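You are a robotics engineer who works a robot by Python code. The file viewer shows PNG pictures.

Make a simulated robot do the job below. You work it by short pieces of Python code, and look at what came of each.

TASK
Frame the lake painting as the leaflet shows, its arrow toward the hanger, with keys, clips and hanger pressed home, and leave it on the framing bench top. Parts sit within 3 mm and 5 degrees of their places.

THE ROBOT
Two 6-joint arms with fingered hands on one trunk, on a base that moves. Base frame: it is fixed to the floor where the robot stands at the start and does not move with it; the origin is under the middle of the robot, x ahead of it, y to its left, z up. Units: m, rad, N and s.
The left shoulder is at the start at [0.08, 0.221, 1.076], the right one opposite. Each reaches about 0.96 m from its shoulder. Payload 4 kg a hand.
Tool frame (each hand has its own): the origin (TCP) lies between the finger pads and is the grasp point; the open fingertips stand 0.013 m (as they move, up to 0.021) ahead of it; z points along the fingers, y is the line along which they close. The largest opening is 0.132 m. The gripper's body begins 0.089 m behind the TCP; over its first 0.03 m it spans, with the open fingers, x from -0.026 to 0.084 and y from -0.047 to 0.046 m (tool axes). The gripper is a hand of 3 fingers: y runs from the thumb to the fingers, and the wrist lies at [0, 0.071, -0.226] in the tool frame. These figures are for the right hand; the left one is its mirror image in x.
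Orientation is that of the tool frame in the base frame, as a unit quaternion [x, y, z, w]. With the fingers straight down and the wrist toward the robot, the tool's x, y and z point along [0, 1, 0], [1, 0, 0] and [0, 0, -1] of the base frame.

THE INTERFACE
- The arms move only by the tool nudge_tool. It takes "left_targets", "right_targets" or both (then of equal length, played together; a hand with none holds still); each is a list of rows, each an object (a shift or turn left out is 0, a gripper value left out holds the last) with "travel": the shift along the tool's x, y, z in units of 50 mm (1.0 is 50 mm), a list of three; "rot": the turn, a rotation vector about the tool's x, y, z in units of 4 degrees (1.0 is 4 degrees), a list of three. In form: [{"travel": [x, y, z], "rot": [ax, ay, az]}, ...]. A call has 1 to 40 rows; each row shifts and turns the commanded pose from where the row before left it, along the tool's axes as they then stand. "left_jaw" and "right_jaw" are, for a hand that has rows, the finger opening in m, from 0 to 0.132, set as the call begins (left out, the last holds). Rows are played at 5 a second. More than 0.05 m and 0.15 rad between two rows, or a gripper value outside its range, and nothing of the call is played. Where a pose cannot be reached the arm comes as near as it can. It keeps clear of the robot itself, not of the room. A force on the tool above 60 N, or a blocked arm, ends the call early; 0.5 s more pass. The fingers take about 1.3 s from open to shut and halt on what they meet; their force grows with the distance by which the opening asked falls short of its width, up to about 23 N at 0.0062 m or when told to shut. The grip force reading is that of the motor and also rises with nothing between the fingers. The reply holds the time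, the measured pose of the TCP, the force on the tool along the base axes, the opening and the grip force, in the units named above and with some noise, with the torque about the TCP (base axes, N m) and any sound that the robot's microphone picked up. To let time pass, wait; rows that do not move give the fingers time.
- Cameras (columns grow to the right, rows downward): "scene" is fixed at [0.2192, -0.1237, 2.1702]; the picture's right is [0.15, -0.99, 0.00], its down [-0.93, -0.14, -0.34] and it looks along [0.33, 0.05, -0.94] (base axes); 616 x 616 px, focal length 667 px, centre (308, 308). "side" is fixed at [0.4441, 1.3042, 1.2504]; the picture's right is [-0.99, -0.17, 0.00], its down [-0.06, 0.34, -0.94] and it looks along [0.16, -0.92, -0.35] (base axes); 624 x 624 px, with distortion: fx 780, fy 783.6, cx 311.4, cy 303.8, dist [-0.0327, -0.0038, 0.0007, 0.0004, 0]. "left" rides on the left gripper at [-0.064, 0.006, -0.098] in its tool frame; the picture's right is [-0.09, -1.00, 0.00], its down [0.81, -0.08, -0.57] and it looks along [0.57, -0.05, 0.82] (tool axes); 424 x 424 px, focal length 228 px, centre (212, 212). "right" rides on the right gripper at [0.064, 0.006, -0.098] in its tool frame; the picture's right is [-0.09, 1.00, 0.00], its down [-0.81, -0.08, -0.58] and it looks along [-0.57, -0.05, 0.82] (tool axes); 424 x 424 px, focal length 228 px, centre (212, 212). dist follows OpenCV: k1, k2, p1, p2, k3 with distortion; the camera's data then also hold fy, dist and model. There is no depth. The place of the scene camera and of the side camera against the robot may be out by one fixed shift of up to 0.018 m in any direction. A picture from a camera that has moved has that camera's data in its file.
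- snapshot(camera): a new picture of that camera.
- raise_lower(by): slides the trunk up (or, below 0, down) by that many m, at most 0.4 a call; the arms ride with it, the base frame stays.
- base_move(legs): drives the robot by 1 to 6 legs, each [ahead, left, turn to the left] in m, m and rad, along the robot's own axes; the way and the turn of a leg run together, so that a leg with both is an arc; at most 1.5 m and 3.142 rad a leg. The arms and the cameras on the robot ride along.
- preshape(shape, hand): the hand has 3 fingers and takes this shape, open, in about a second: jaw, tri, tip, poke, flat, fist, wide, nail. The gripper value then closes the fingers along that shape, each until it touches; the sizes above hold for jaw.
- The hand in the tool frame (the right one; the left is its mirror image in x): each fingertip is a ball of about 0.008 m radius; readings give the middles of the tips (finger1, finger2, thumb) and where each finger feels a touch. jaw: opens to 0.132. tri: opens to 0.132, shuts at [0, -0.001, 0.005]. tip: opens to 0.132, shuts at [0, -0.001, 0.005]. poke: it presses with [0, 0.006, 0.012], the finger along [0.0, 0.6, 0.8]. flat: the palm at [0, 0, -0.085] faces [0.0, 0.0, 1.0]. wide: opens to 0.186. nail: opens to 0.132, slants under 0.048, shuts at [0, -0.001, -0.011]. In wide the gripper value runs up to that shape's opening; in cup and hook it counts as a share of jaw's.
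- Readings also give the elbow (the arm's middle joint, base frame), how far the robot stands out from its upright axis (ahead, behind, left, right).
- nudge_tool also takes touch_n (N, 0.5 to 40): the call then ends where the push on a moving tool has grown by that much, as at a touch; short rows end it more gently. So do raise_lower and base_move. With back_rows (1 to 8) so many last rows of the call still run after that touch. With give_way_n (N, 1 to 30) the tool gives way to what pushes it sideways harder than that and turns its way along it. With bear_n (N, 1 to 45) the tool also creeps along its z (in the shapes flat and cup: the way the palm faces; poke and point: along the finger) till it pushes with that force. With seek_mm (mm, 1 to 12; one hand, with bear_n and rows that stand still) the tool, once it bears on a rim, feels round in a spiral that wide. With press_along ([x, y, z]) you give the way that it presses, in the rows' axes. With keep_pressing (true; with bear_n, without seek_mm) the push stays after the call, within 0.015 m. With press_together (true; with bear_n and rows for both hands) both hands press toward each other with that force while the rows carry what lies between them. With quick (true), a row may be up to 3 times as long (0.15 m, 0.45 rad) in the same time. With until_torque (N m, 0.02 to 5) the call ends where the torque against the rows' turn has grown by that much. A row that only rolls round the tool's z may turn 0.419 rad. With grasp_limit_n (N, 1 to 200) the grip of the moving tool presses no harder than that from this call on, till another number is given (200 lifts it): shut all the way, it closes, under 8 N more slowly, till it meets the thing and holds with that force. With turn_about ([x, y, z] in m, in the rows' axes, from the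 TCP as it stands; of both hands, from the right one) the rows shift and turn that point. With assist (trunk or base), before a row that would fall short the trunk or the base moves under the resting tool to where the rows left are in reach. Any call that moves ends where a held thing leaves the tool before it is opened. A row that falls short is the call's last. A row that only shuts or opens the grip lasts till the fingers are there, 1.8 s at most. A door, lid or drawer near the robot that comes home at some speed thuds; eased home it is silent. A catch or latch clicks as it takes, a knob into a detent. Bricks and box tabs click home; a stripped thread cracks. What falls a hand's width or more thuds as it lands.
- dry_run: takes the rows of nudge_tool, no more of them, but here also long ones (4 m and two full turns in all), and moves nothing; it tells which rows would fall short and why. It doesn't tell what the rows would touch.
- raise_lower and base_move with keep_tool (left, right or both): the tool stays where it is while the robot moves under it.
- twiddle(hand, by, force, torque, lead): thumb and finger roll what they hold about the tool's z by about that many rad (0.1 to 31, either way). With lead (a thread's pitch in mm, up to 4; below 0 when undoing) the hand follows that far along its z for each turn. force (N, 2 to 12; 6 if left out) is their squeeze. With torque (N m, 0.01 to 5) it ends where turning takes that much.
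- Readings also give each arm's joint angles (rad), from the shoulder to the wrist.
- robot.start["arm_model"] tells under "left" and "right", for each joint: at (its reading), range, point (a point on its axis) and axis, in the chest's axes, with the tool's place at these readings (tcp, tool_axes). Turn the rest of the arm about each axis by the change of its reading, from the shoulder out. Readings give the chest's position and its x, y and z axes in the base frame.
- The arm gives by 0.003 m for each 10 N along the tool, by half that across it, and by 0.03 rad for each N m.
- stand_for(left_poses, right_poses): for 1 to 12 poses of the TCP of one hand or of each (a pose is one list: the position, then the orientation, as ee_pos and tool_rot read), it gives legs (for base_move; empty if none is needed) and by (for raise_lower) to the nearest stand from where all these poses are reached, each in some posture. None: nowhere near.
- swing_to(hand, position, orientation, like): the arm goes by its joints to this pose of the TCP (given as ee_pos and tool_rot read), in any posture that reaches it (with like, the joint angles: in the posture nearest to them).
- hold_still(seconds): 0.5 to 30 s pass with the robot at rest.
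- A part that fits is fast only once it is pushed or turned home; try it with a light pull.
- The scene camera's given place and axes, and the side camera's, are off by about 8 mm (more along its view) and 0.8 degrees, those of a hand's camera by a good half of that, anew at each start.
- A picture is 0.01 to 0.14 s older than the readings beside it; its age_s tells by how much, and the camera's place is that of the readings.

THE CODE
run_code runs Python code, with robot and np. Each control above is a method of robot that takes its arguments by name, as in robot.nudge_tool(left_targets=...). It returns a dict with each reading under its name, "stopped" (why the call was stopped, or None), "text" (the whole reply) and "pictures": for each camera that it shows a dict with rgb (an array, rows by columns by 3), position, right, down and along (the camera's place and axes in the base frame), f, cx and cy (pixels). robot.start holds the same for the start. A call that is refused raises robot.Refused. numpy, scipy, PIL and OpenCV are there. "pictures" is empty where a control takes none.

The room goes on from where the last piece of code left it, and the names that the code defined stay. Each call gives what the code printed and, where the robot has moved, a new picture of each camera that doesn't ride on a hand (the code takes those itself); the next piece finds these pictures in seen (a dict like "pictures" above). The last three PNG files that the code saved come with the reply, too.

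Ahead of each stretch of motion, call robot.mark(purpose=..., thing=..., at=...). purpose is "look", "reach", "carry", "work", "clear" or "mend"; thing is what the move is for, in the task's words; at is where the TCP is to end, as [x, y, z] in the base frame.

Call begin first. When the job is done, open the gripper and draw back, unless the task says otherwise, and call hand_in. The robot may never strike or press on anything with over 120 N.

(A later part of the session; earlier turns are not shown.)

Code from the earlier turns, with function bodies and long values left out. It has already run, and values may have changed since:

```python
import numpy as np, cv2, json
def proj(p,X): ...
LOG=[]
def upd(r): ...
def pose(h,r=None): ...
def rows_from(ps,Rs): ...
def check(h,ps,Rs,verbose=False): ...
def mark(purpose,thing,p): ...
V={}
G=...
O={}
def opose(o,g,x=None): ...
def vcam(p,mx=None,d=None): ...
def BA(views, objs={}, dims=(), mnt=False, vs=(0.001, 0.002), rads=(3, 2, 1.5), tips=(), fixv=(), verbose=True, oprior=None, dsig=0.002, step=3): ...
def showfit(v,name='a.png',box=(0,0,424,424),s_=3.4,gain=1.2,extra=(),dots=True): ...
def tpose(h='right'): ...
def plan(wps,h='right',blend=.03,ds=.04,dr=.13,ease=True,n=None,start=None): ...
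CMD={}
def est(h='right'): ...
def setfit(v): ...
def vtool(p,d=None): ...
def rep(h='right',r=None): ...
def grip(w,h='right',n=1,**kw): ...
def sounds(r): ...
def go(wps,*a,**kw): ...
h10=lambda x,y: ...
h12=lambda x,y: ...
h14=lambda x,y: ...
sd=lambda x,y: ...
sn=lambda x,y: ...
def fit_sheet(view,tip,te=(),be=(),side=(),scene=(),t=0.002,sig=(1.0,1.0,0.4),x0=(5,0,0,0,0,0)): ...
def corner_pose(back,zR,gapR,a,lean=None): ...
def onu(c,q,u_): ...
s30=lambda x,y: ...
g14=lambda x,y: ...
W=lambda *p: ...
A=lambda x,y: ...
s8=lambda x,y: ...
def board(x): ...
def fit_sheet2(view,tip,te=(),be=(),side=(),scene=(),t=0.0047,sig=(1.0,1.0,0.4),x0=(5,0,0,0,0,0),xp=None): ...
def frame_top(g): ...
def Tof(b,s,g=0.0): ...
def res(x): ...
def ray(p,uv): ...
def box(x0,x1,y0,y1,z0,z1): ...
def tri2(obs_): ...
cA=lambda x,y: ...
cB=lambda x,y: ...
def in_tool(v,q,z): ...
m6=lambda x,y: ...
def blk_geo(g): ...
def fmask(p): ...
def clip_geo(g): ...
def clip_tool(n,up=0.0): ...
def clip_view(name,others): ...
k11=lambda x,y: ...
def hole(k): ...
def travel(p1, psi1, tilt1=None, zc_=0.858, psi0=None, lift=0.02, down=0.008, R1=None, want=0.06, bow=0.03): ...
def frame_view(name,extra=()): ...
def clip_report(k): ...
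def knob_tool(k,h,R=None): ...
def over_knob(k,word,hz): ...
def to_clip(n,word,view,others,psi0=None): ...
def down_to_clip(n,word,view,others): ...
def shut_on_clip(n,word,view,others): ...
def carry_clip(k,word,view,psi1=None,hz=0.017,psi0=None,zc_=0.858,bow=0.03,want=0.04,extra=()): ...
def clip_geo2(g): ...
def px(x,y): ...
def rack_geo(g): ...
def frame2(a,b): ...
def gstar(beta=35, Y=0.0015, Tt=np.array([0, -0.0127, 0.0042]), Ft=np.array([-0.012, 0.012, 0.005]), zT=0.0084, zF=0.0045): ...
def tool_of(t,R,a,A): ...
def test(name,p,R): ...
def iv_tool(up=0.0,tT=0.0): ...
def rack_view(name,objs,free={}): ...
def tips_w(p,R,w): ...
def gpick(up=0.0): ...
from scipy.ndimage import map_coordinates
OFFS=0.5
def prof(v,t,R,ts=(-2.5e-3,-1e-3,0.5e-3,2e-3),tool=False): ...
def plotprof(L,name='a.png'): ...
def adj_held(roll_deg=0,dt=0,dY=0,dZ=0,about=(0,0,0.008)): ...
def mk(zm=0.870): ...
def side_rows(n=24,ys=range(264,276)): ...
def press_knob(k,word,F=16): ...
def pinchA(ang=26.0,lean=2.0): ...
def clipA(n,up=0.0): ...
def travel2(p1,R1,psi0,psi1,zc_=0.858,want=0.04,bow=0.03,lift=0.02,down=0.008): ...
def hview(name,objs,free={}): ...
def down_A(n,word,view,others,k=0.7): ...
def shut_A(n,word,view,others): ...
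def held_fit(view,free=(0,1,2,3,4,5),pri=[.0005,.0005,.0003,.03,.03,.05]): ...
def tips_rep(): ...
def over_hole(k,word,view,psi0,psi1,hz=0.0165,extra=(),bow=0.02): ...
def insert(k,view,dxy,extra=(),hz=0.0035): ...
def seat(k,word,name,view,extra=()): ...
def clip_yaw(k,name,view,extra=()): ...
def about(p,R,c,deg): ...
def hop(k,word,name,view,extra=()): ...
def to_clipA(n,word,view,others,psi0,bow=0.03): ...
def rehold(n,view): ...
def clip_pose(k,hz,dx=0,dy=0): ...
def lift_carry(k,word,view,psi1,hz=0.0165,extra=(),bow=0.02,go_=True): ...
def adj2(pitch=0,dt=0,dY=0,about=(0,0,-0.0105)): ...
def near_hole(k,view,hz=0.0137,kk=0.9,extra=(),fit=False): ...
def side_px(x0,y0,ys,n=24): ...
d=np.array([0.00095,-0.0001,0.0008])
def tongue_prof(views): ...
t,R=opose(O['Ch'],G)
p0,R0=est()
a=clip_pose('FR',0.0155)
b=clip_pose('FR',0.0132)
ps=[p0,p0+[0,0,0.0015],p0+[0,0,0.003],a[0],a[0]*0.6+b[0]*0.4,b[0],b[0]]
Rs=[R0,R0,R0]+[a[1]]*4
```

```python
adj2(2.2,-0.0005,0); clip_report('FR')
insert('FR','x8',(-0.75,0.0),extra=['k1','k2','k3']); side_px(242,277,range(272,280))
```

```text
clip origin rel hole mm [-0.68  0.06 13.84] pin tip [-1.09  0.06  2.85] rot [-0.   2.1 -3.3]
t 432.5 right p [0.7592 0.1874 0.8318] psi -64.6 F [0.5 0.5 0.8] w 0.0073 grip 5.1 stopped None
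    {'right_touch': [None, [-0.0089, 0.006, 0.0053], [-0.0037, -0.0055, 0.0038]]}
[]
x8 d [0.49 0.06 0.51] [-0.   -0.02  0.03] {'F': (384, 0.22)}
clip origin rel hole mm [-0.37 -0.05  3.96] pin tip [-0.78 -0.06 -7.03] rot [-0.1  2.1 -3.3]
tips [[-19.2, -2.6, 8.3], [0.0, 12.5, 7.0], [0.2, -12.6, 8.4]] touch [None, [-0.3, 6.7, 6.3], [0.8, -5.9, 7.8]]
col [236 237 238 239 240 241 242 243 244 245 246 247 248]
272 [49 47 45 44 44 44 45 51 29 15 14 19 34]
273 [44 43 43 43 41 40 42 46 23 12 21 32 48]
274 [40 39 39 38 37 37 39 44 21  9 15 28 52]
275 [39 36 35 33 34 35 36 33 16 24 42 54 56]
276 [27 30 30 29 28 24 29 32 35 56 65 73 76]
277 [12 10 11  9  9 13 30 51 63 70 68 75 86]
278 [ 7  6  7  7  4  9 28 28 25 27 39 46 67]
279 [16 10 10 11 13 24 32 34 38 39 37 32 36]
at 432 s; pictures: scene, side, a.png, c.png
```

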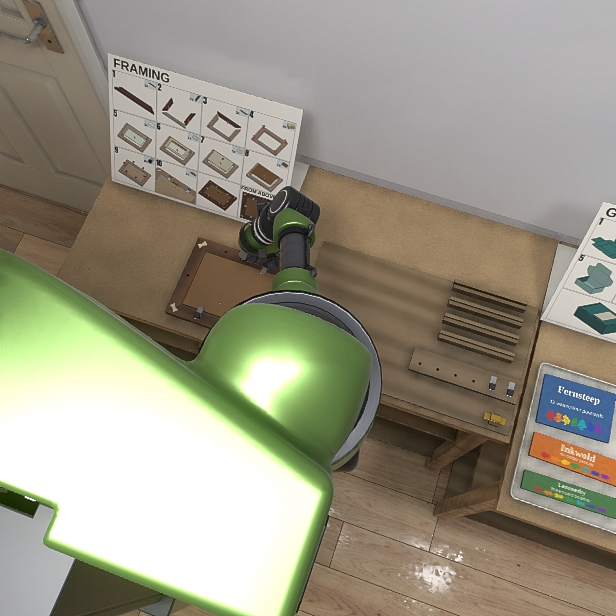

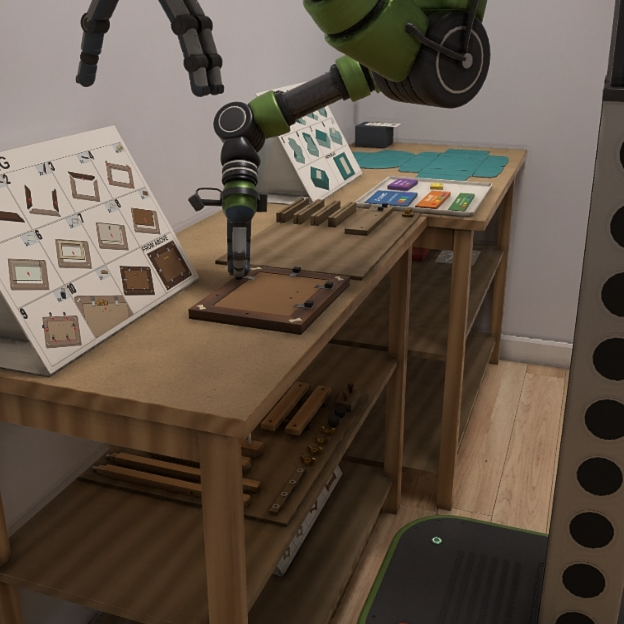

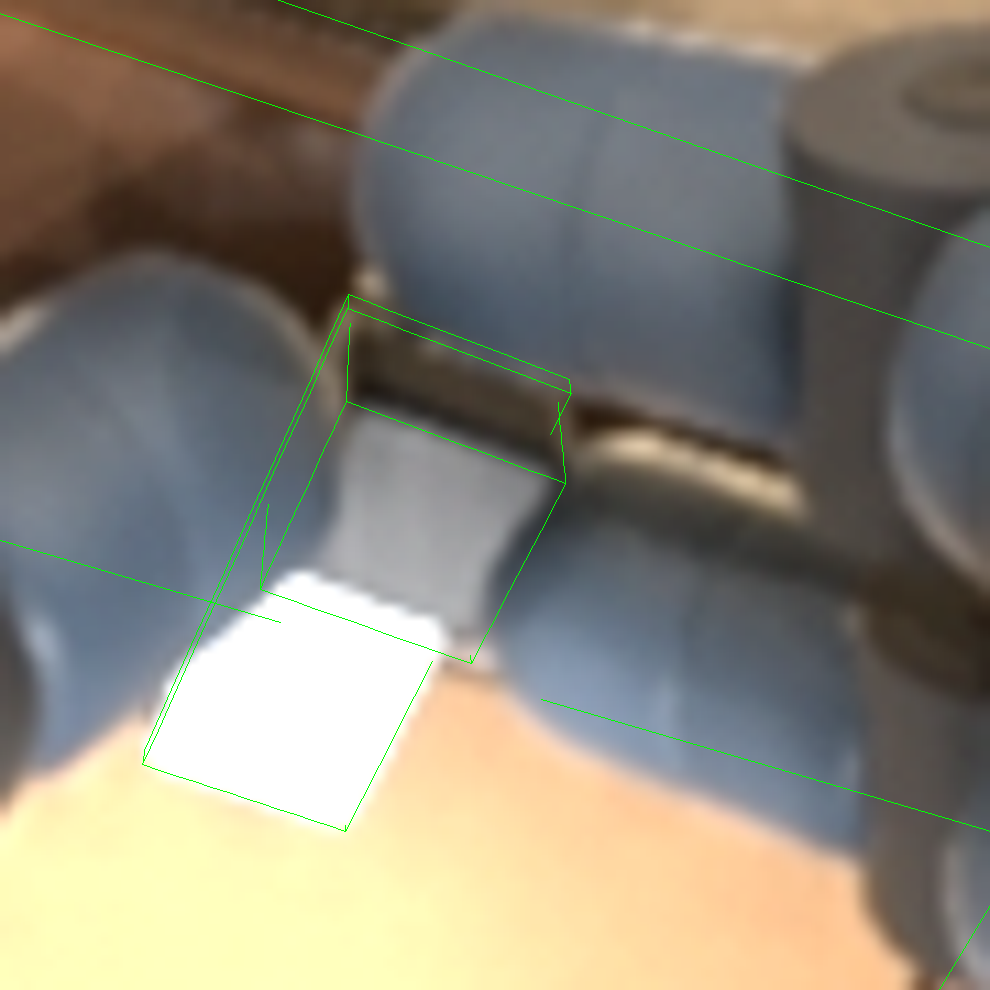

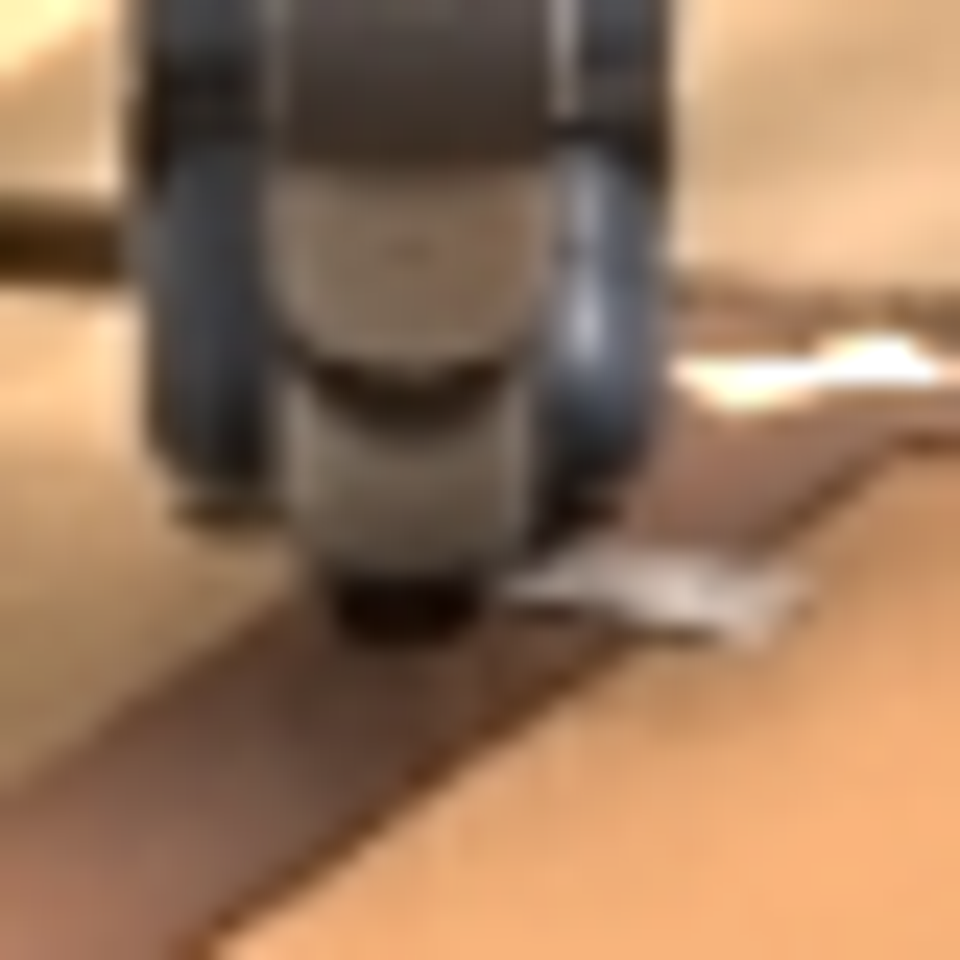

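```python
def let_go(k,word,name,view,extra=()):
    P,Rh,psi=hole(k); mark('clear','let go of '+word,est()[0])
    grip(0.0105,n=2)
    O[name]=dict(t='C2',x=np.array([P[0],P[1],P[2]+0.0031,0,0,O['F']['x'][5]+np.radians(psi)]),z=None,held=False,R0=np.eye(3))
    y=clip_yaw(k,name,view,extra); showfit(view,'a.png',box=(170,150,260,240),s_=11,gain=1.1,dots=True); return y
y=let_go('FR','clip 4','k4','x9',['k1','k2'])
```

```text
t 433.2 right p [0.7589 0.1873 0.8313] psi -64.6 F [ 0.3 -0.1  1.1] w 0.01 grip 0.2 stopped None
    {'right_touch': [None, [-0.0081, 0.0062, 0.0049], [-0.0049, -0.0047, 0.0043]]}
   tips [[0.0117, 0.0093, 0.0041], [-0.0123, 0.0127, 0.005], [0.0005, -0.0126, 0.0044]]
x9 d [ 0.09 -0.02  0.04] [-0.01 -0.02  0.03] {'F': (392, 0.22)}
yaw 0.3 offset [0.42 0.04]
at 433 s; pictures: scene, side, a.png
```

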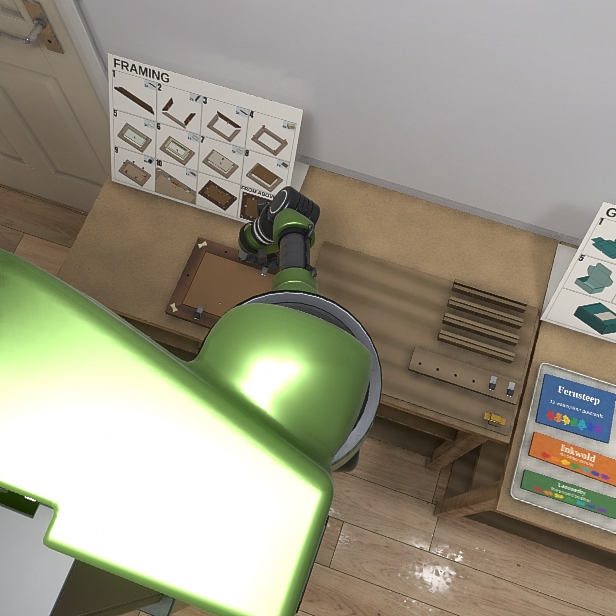

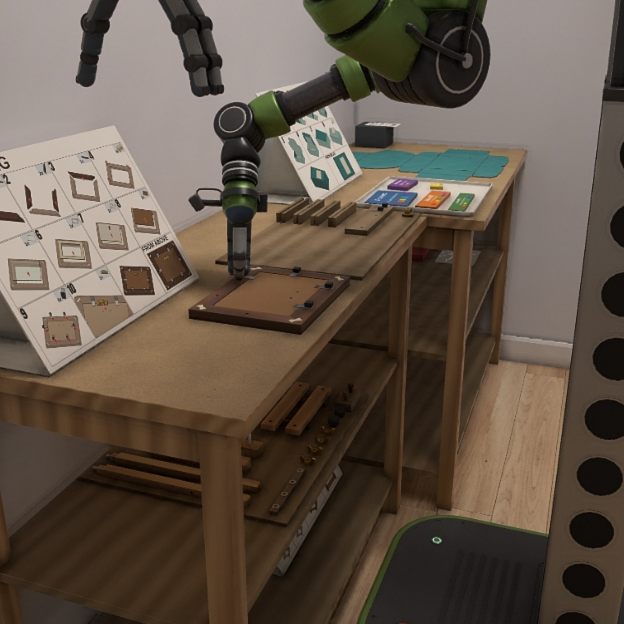

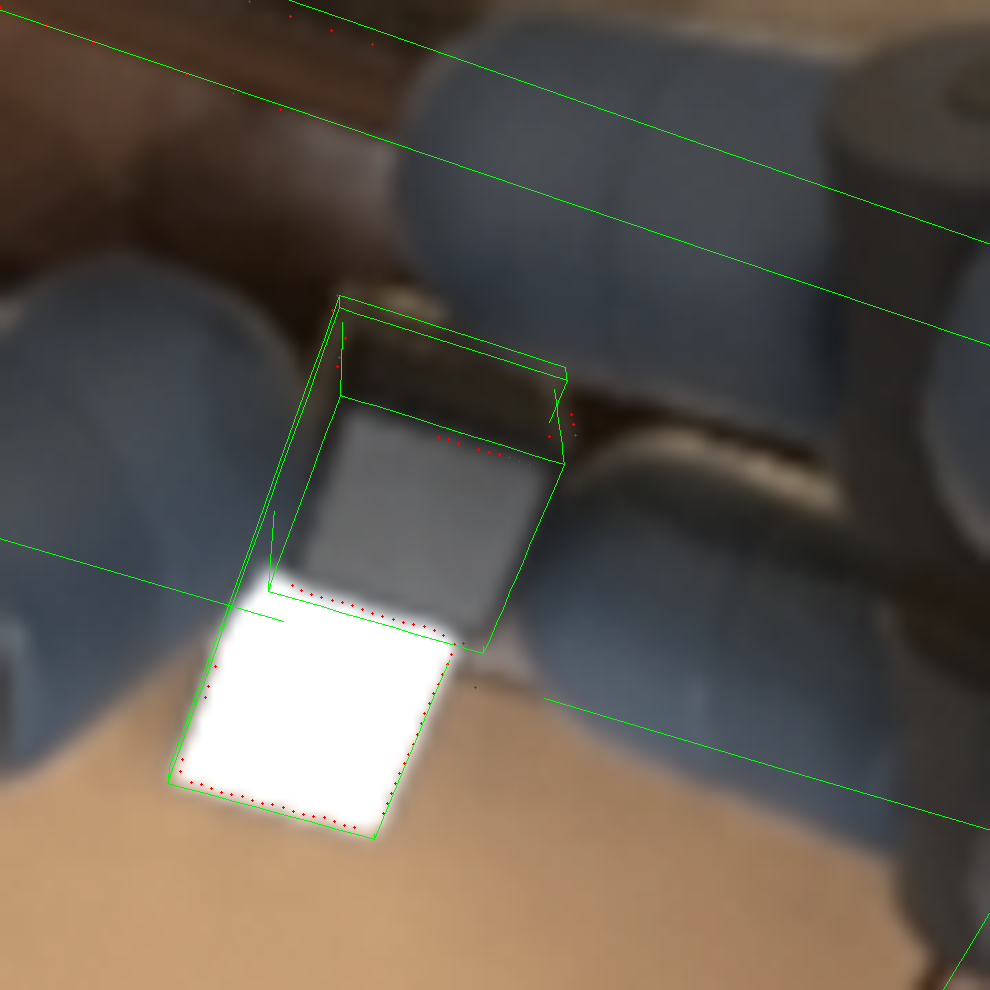

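```python
grip(0.0145,n=1)
y=clip_yaw('FR','k4','x10',['k1','k2'])
KN=np.array([0,-0.0176,0.0153])
def over_knob(k,word,hz,still=0):
    p0,R0=est(); top=hz+0.0073
    w=knob_tool(k,top+0.003,R0)
    mark('reach','thumb tip over the knob of '+word,w[0])
    a=p0.copy(); a[2]=w[0][2]+0.002
    b=w[0].copy(); b[2]+=0.002
    ps,Rs=plan([(a,R0),(p0*0.15+b*0.85+np.array([0,0,(b[2]-p0[2])*0.15]),R0),w],'right',0.003,0.007,0.1,True,None,start=est())
    m,e=check('right',ps,Rs); assert m>=0 and e<0.002
    r=upd(robot.nudge_tool(right_targets=rows_from(ps,Rs))); CMD[('right',len(LOG))]=(ps[-1],Rs[-1]); rep(); print(sounds(r)); return r
```

```text
t 434.2 right p [0.759  0.1874 0.8313] psi -64.6 F [ 0.  -0.   0.5] w 0.0159 grip 0.0 stopped None
   tips [[0.0117, 0.0142, 0.0048], [-0.0107, 0.0153, 0.0052], [0.0004, -0.0157, 0.0046]]
x10 d [ 0.35 -0.05  0.1 ] [-0.01 -0.02  0.03] {'F': (425, 0.23)}
yaw 1.5 offset [ 0.19 -0.2 ]
at 434 s; pictures: scene, side, a.png
```

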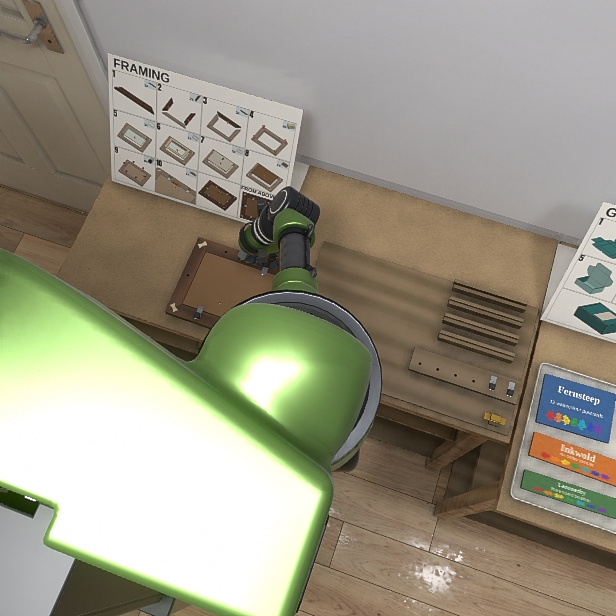

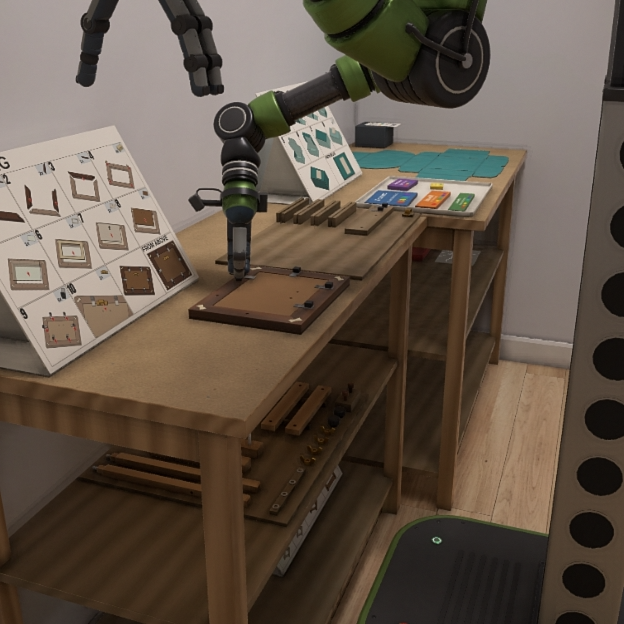

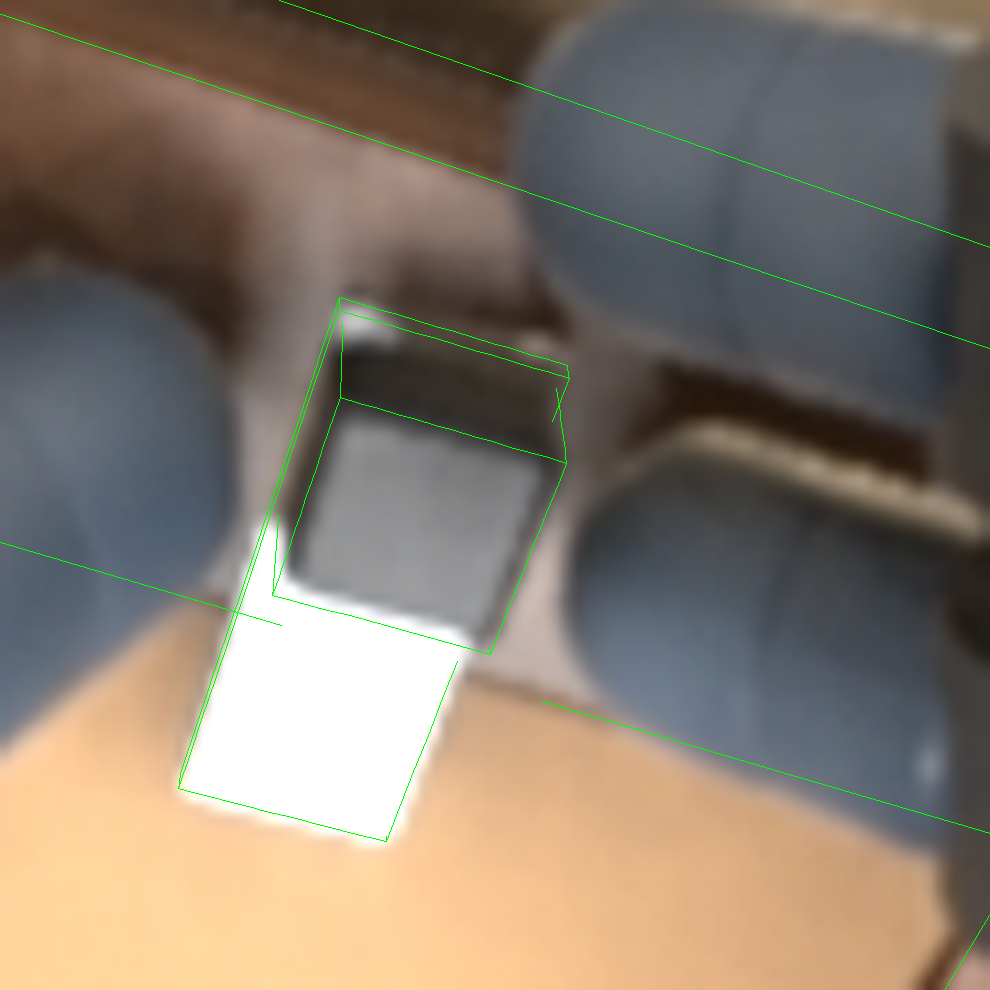

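```python
hop('FR','clip 4','k4','x11',['k1','k2'])
r=press_knob('FR','clip 4')
O['k4']['x'][2]=hole('FR')[0][2]+0.0015
frame_view('x12',['k1','k2','k3','k4']); showfit('x12','b.png',s_=2.4,dots=False)
p,R=est(); print((p+R@KN-hole('FR')[0])*1000)
```

```text
check right rows 7 min margins [1.5  1.48 0.72 2.15 0.66 1.76] ik err 0.0000 max dq 0.04 end q [-0.32  0.33  0.89  0.7  -1.34  1.22]
t 436.2 right p [0.7616 0.1685 0.8459] psi -64.4 F [-0.6 -1.2  0. ] w 0.0161 grip 0.1 stopped None
[]
x11 d [ 0.19  0.33 -0.04] [ 0.01 -0.02  0.04] {'F': (387, 0.2)}
nail [ 0.2 -0.1 14.4]
nail offset [ 0.2 -0.1 14.4]
check right rows 10 min margins [1.54 1.48 0.73 2.15 0.67 1.78] ik err 0.0000 max dq 0.01 end q [-0.32  0.37  0.76  0.71 -1.28  1.16]
t 438.5 right p [0.7629 0.1677 0.8404] psi -64.4 F [-1.2 -2.5  4.9] w 0.0145 grip 0.0 stopped stopped in row 9 (right hand): the force on the tool changed by as much as was asked; the commanded pose now lies on the row's line, as far along as the tool got
    {'right_touch': [None, None, [-0.0055, -0.0173, 0.0142]], 'heard': 'snap', 'stopped in row 9 (right hand)': "the force on the tool changed by as much as was asked; the commanded pose now lies on the row's line, as far along as the tool got"}
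   cam [0.7621 0.1686 0.8398] err mm [ 0.4  0.3 12.5] deg [ 0.1   0.19 -0.09]
['heard: snap']
x12 d [0.34 0.57 0.92] [0.01 0.01 0.05] {'F': (363, 0.24)}
[1.0102 0.6235 9.6815]
at 438 s; pictures: scene, side, a.png, b.png
```

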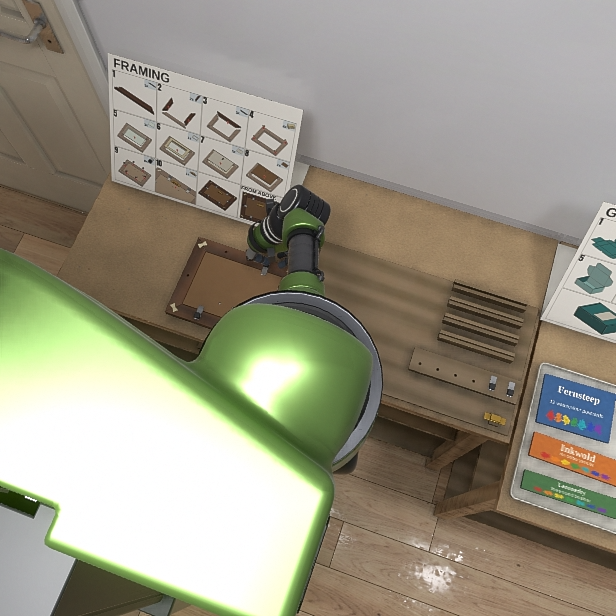

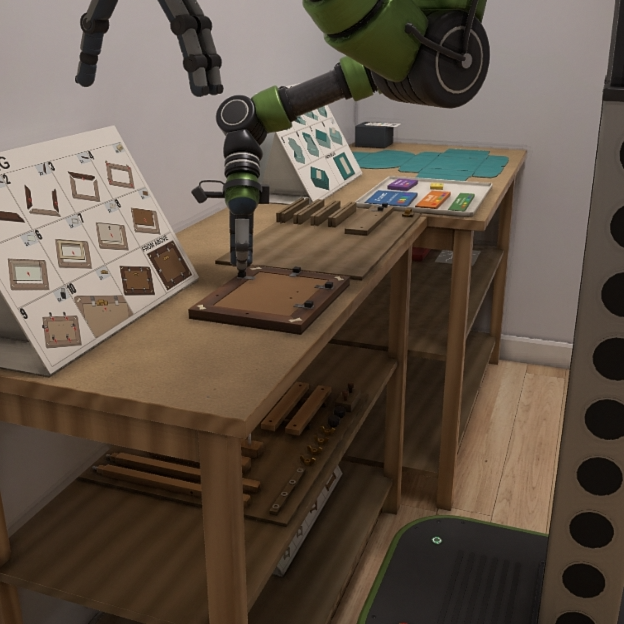

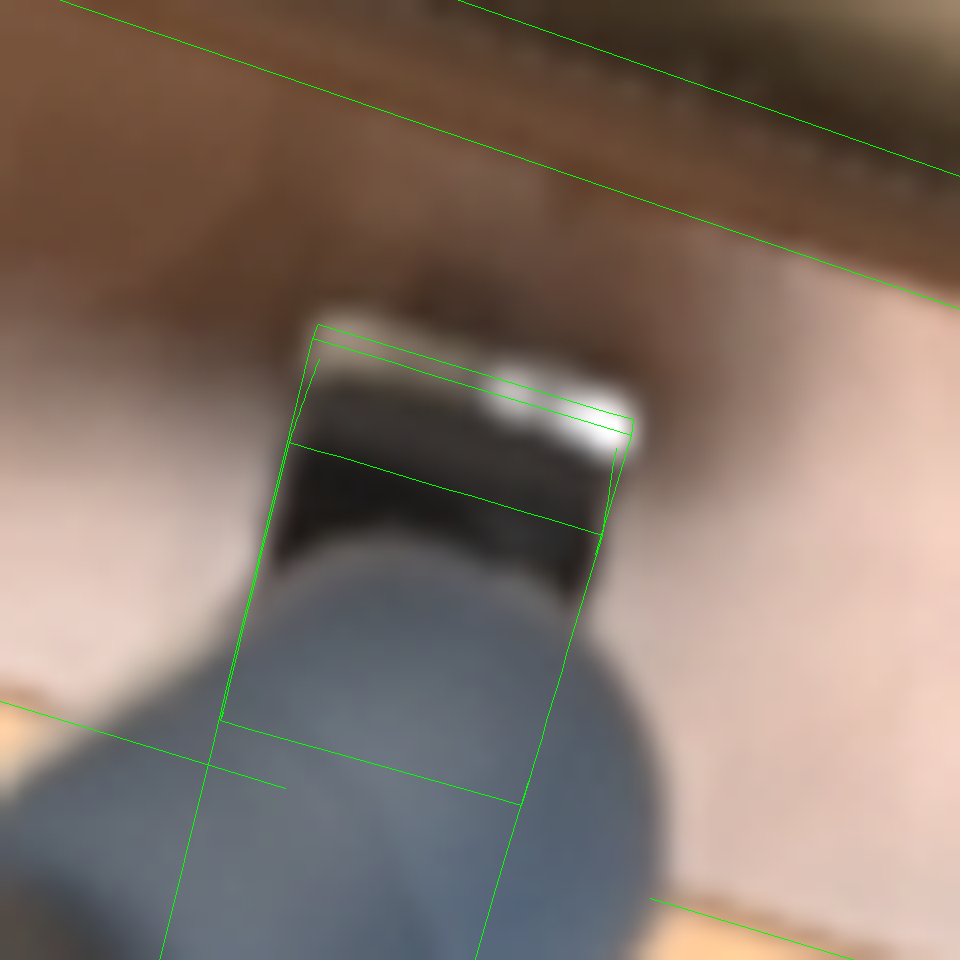

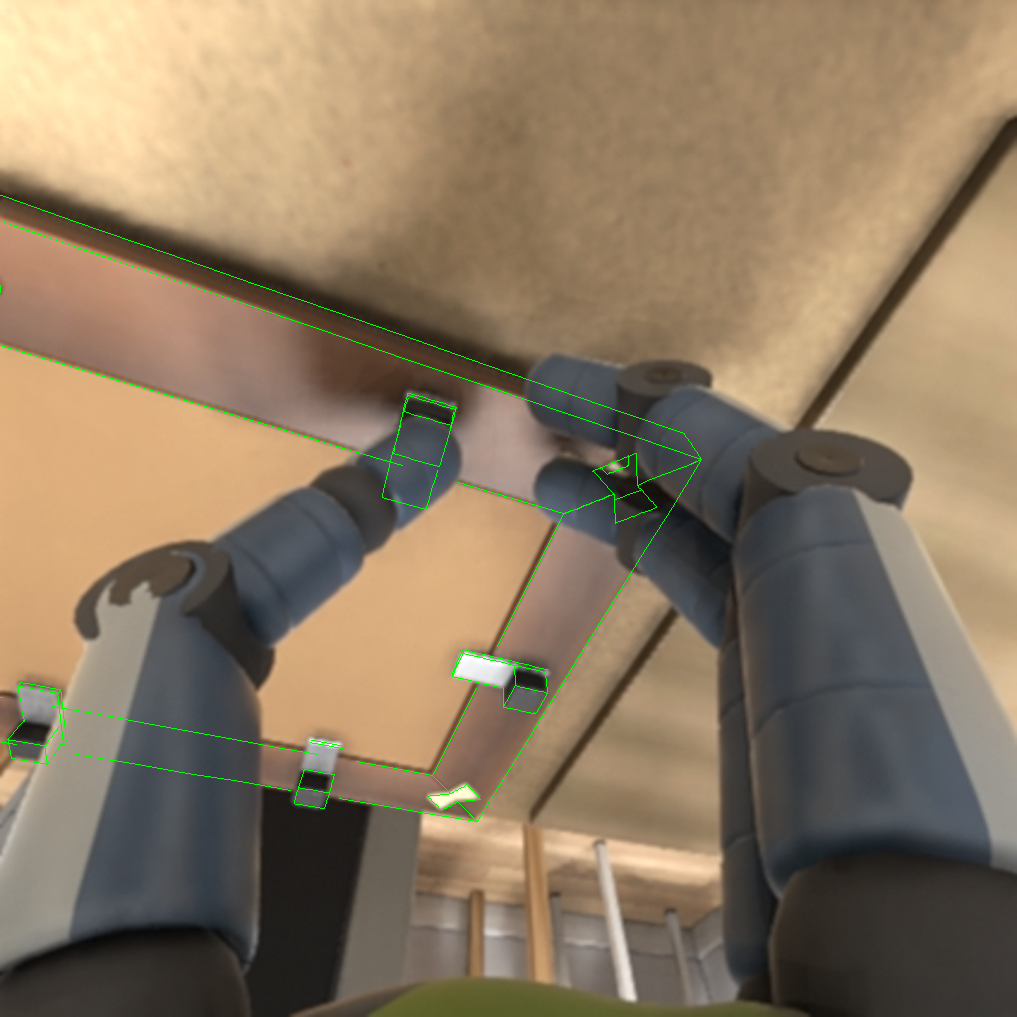

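```python
import inspect
def to_clipA(n,word,view,others,psi0,bow=0.03,hov=0.0185,jaw=None):
    p,R=clipA(n,hov)
    w=travel2(p,R,psi0,116.0,bow=bow)
    mark('reach',word,clipA(n,0)[0])
    kw={} if jaw is None else dict(jaw=jaw)
    r=go(w,blend=0.012,ds=0.04,dr=0.14,still=2,**kw)
    hview(view,[n]+others+['blk','rk','rk2'],{m:[0,1,5] for m in [n]+others}); showfit(view,'a.png',box=(110,110,320,320),s_=4.8)
    p1,R1=est(); print('offset to grasp',np.round((clipA(n,0)[0]-p1)*1000,1))
print(O['c5']['x'],O['c6']['x'],clipA('c5',0))
p,R=clipA('c5',0.0185); w=travel2(p,R,-64.4,116.0)
ps,Rs=plan(w,'right',0.012,0.04,0.14); print(check('right',ps,Rs))
```

```text
[ 0.6523 -0.3493  0.      0.      0.      0.0148] [ 0.6523 -0.3866  0.      0.      0.      0.0126] (array([ 0.6474, -0.3523,  0.8338]), array([[-0.8917, -0.4513, -0.0349],
       [-0.4516,  0.8922, -0.0005],
       [ 0.0314,  0.0153, -0.9994]]))
extra lean 0 margins [0.52 0.24 0.09 0.13 0.37 0.78]
check right rows 25 min margins [1.16 1.15 0.8  2.15 0.08 0.45] ik err 0.0000 max dq 0.24 end q [ 0.71  0.04  1.29 -0.4  -0.74 -2.55]
(np.float64(0.07605516357627007), np.float64(1.5614807329122987e-06))
at 438 s; pictures: none, as the robot has not moved
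```

```python
to_clipA('c5','clip 5','y0',['c6'],-64.4)
```

```text
extra lean 0 margins [0.52 0.24 0.09 0.13 0.37 0.78]
check right rows 25 min margins [1.16 1.15 0.8  2.15 0.08 0.45] ik err 0.0000 max dq 0.24 end q [ 0.71  0.04  1.29 -0.4  -0.74 -2.55]
t 444.6 right p [ 0.6474 -0.3544  0.8533] psi 117.0 F [-0.   0.1 -0.2] w 0.0149 grip 0.1 stopped None
   cam [ 0.6458 -0.3554  0.8531] err mm [-1.5 -3.1  0.8] deg [-0.33 -0.37  0.16]
y0 d [-0.84  1.54 -0.52] [ 0.03  0.   -0.06] {'c5': (41, 0.24), 'c6': (30, 0.33), 'blk': (199, 0.21), 'rk': (216, 0.09), 'rk2': (238, 0.21)}
c5 [ 652.12 -349.03    0.  ] [ 0.    0.   -2.87] +- [ 0.08  0.32 20.31]
c6 [ 652.65 -386.74    0.  ] [0.  0.  4.7] +- [ 0.15  0.14 18.47]
y0 d [-0.85  1.54 -0.49] [ 0.04  0.   -0.06] {'c5': (57, 0.12), 'c6': (36, 0.1), 'blk': (219, 0.19), 'rk': (280, 0.08), 'rk2': (305, 0.19)}
offset to grasp [  1.    0.3 -18.4]
at 445 s; pictures: scene, side, a.png
```

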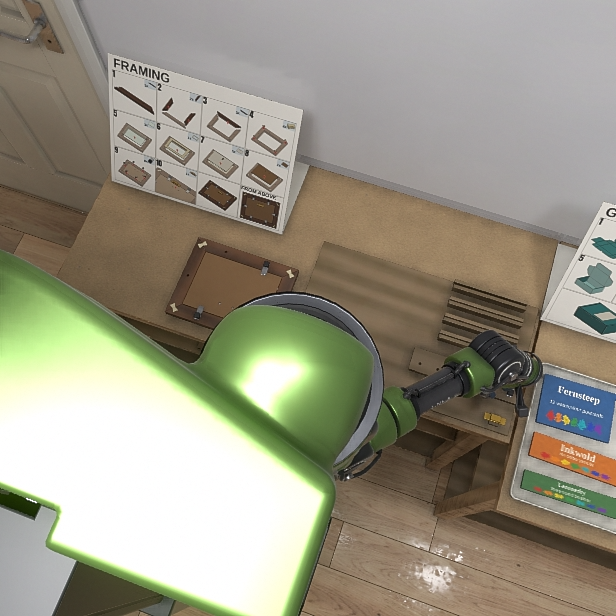

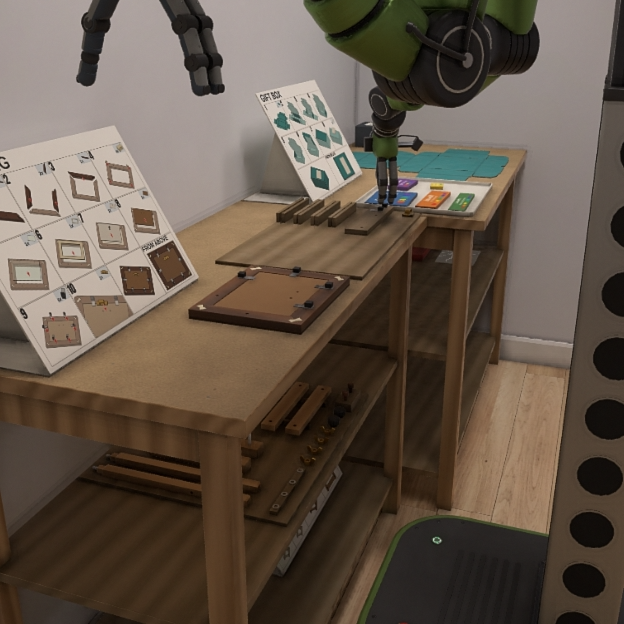

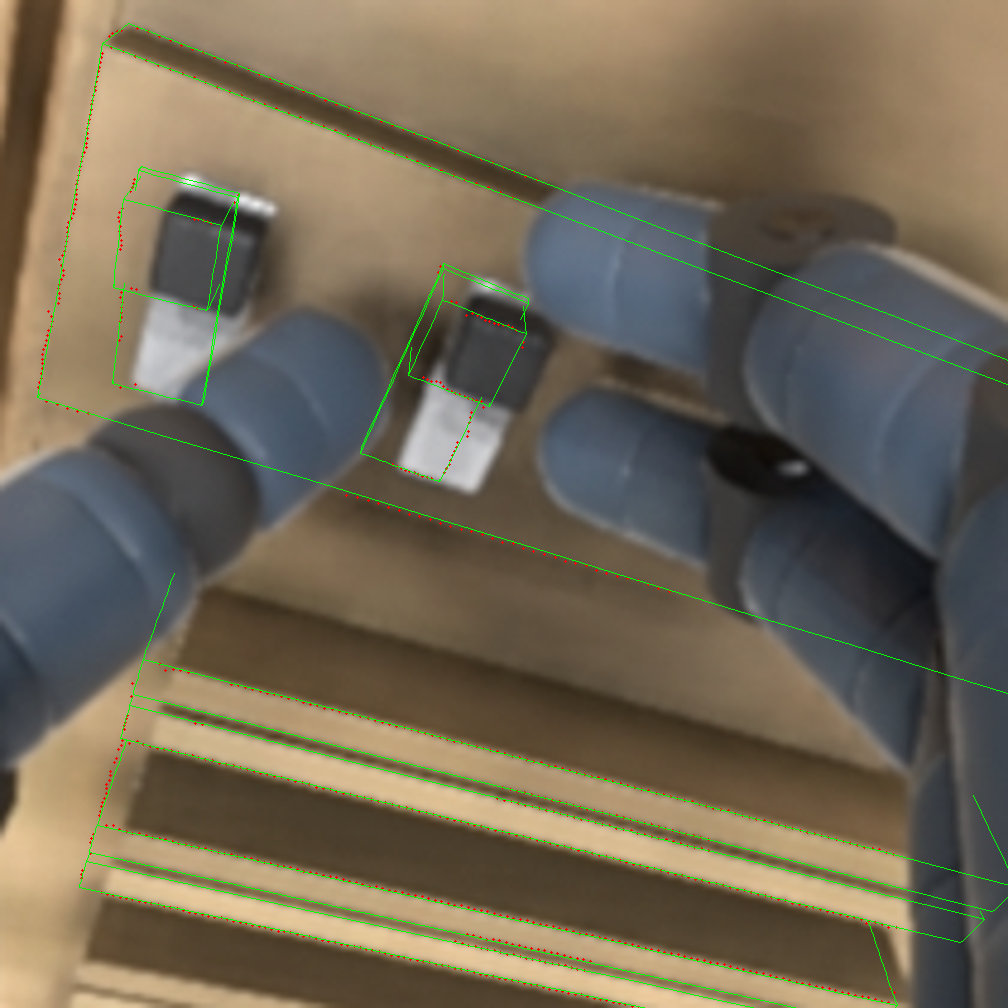

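```python
for n in ['c5','c6']:
    O[n]['x'][1]+=0.0047; O[n]['x'][5]=0.0
BA(['y0'],{m:[0,1,5] for m in ['c5','c6']},vs=(0.001,0.0005),step=1,rads=(4,3,2,1.5,1.2)); setfit('y0')
showfit('y0','a.png',box=(120,130,260,230),s_=7)
p1,R1=est(); print('offset to grasp',np.round((clipA('c5',0)[0]-p1)*1000,1))
for n in ['c1','c2','c3','c4','c5','c6']:
    if n in O: print(n,O[n]['x'])
```

```text
c5 [ 652.27 -344.64    0.  ] [ 0.    0.   -0.04] +- [0.07 0.1  6.58]
c6 [ 652.33 -382.6     0.  ] [0.   0.   0.92] +- [0.08 0.16 8.94]
y0 d [-0.86  1.54 -0.48] [ 0.04  0.   -0.06] {'c5': (77, 0.1), 'c6': (36, 0.08), 'blk': (219, 0.19), 'rk': (280, 0.08), 'rk2': (305, 0.19)}
offset to grasp [  1.2   4.4 -18.4]
c1 [ 0.6525 -0.1961  0.      0.      0.      0.    ]
c2 [ 0.6526 -0.234   0.      0.      0.      0.    ]
c3 [ 0.6528 -0.2738  0.     -0.0074  0.0048 -0.0442]
c4 [ 0.6521 -0.3111  0.      0.      0.0088 -0.0705]
c5 [ 0.6523 -0.3446  0.      0.      0.     -0.0008]
c6 [ 0.6523 -0.3826  0.      0.      0.      0.016 ]
at 445 s; pictures: a.png
```

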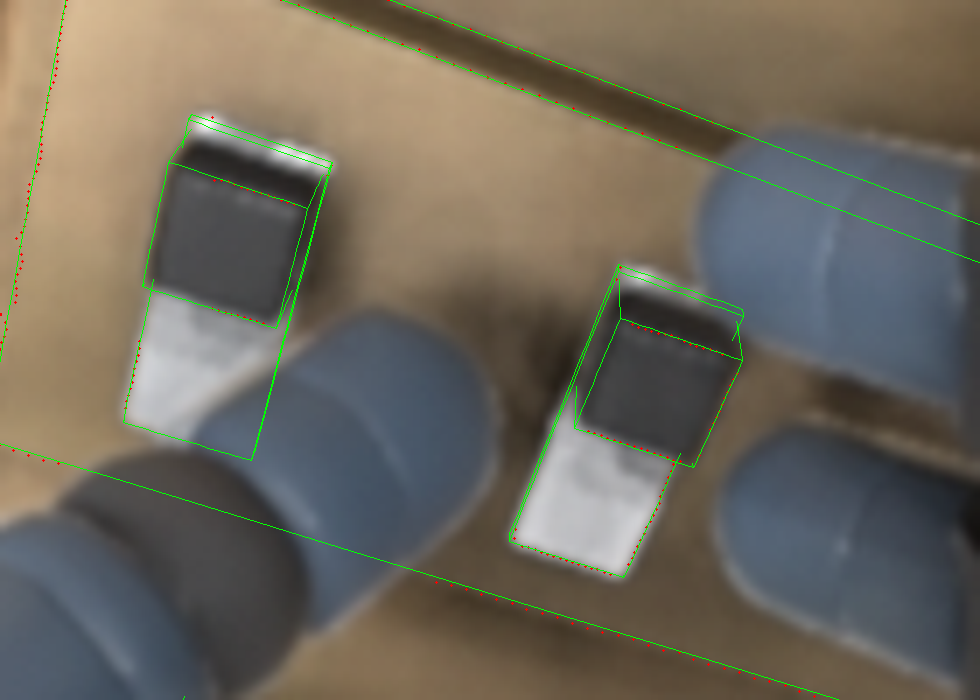

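```python
down_A('c5','clip 5','y1',['c6'],k=0.87)
```

```text
t 447.4 right p [ 0.6484 -0.3501  0.835 ] psi 116.2 F [ 0.2  0.2 -1.1] w 0.015 grip 0.1 stopped None
    {'a touch in row 10; it went on from row 11': ''}
y1 d [-0.31 -1.18 -1.71] [ 0.09  0.04 -0.12] {'c5': (30, 0.32), 'c6': (2, 0.29), 'blk': (151, 0.25), 'rk': (221, 0.12), 'rk2': (250, 0.24)}
offset to grasp [-0.2  4.3  0.3] rot [ 0.19  0.31 -0.1 ]
at 447 s; pictures: scene, side, a.png
```

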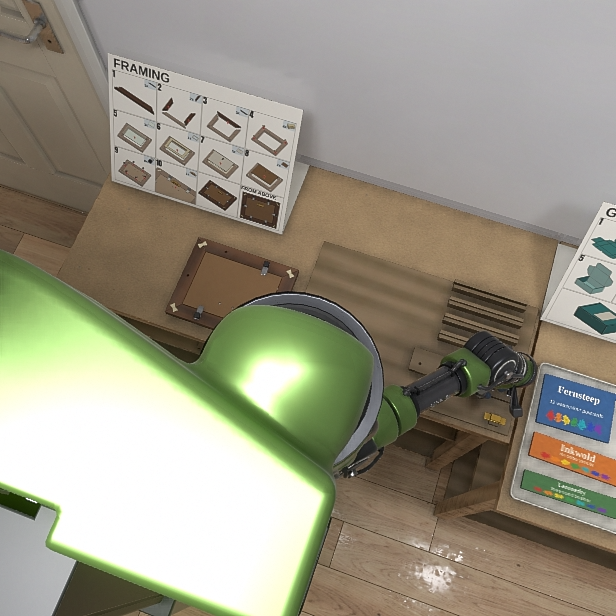

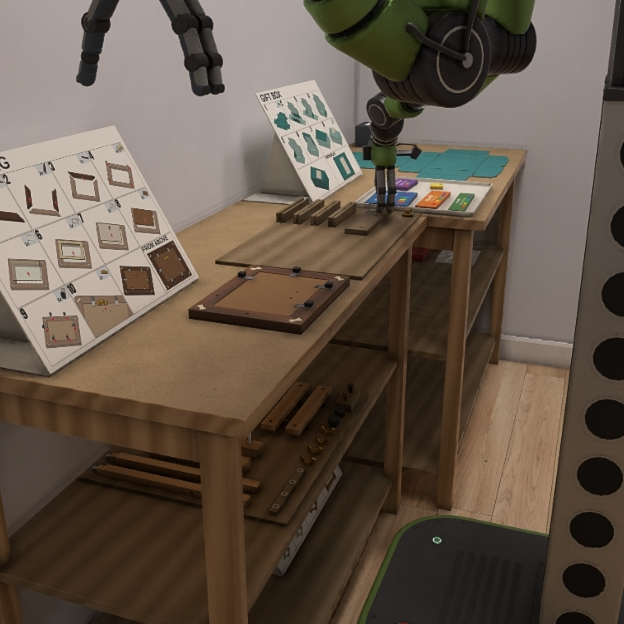

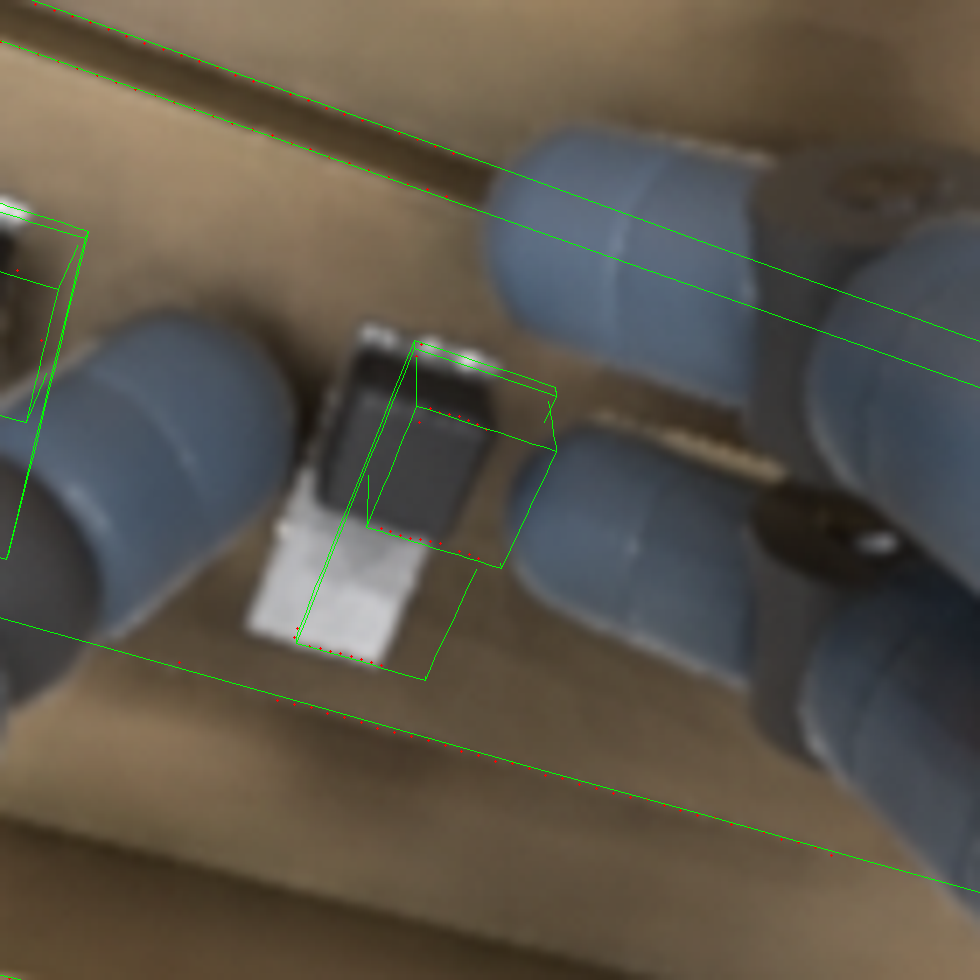

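```python
print(tpose('right')[0],pose('right')[0],est()[0])
for n in ['c5','c6']:
    O[n]['x'][1]-=0.0043
BA(['y1'],{m:[0,1,5] for m in ['c5','c6']},vs=(0.001,0.0005),step=1,rads=(4,3,2,1.5,1.2)); setfit('y1')
showfit('y1','a.png',box=(150,130,290,270),s_=7)
showfit('y1','b.png',s_=2.4)
p1,R1=est(); print('offset to grasp',np.round((clipA('c5',0)[0]-p1)*1000,1))
```

```text
[ 0.6476 -0.3509  0.8354] [ 0.6484 -0.3501  0.835 ] [ 0.6475 -0.3518  0.8336]
c5 [ 652.08 -349.42    0.  ] [0.   0.   0.51] +- [0.06 0.12 6.77]
c6 [ 653.58 -387.06    0.  ] [0.   0.   4.62] +- [ 0.35  0.2  31.43]
y1 d [-0.35 -1.19 -1.67] [ 0.09  0.03 -0.13] {'c5': (98, 0.15), 'c6': (6, 0.03), 'blk': (156, 0.23), 'rk': (302, 0.13), 'rk2': (319, 0.24)}
offset to grasp [-0.3 -0.5  0.3]
at 447 s; pictures: a.png, b.png
```

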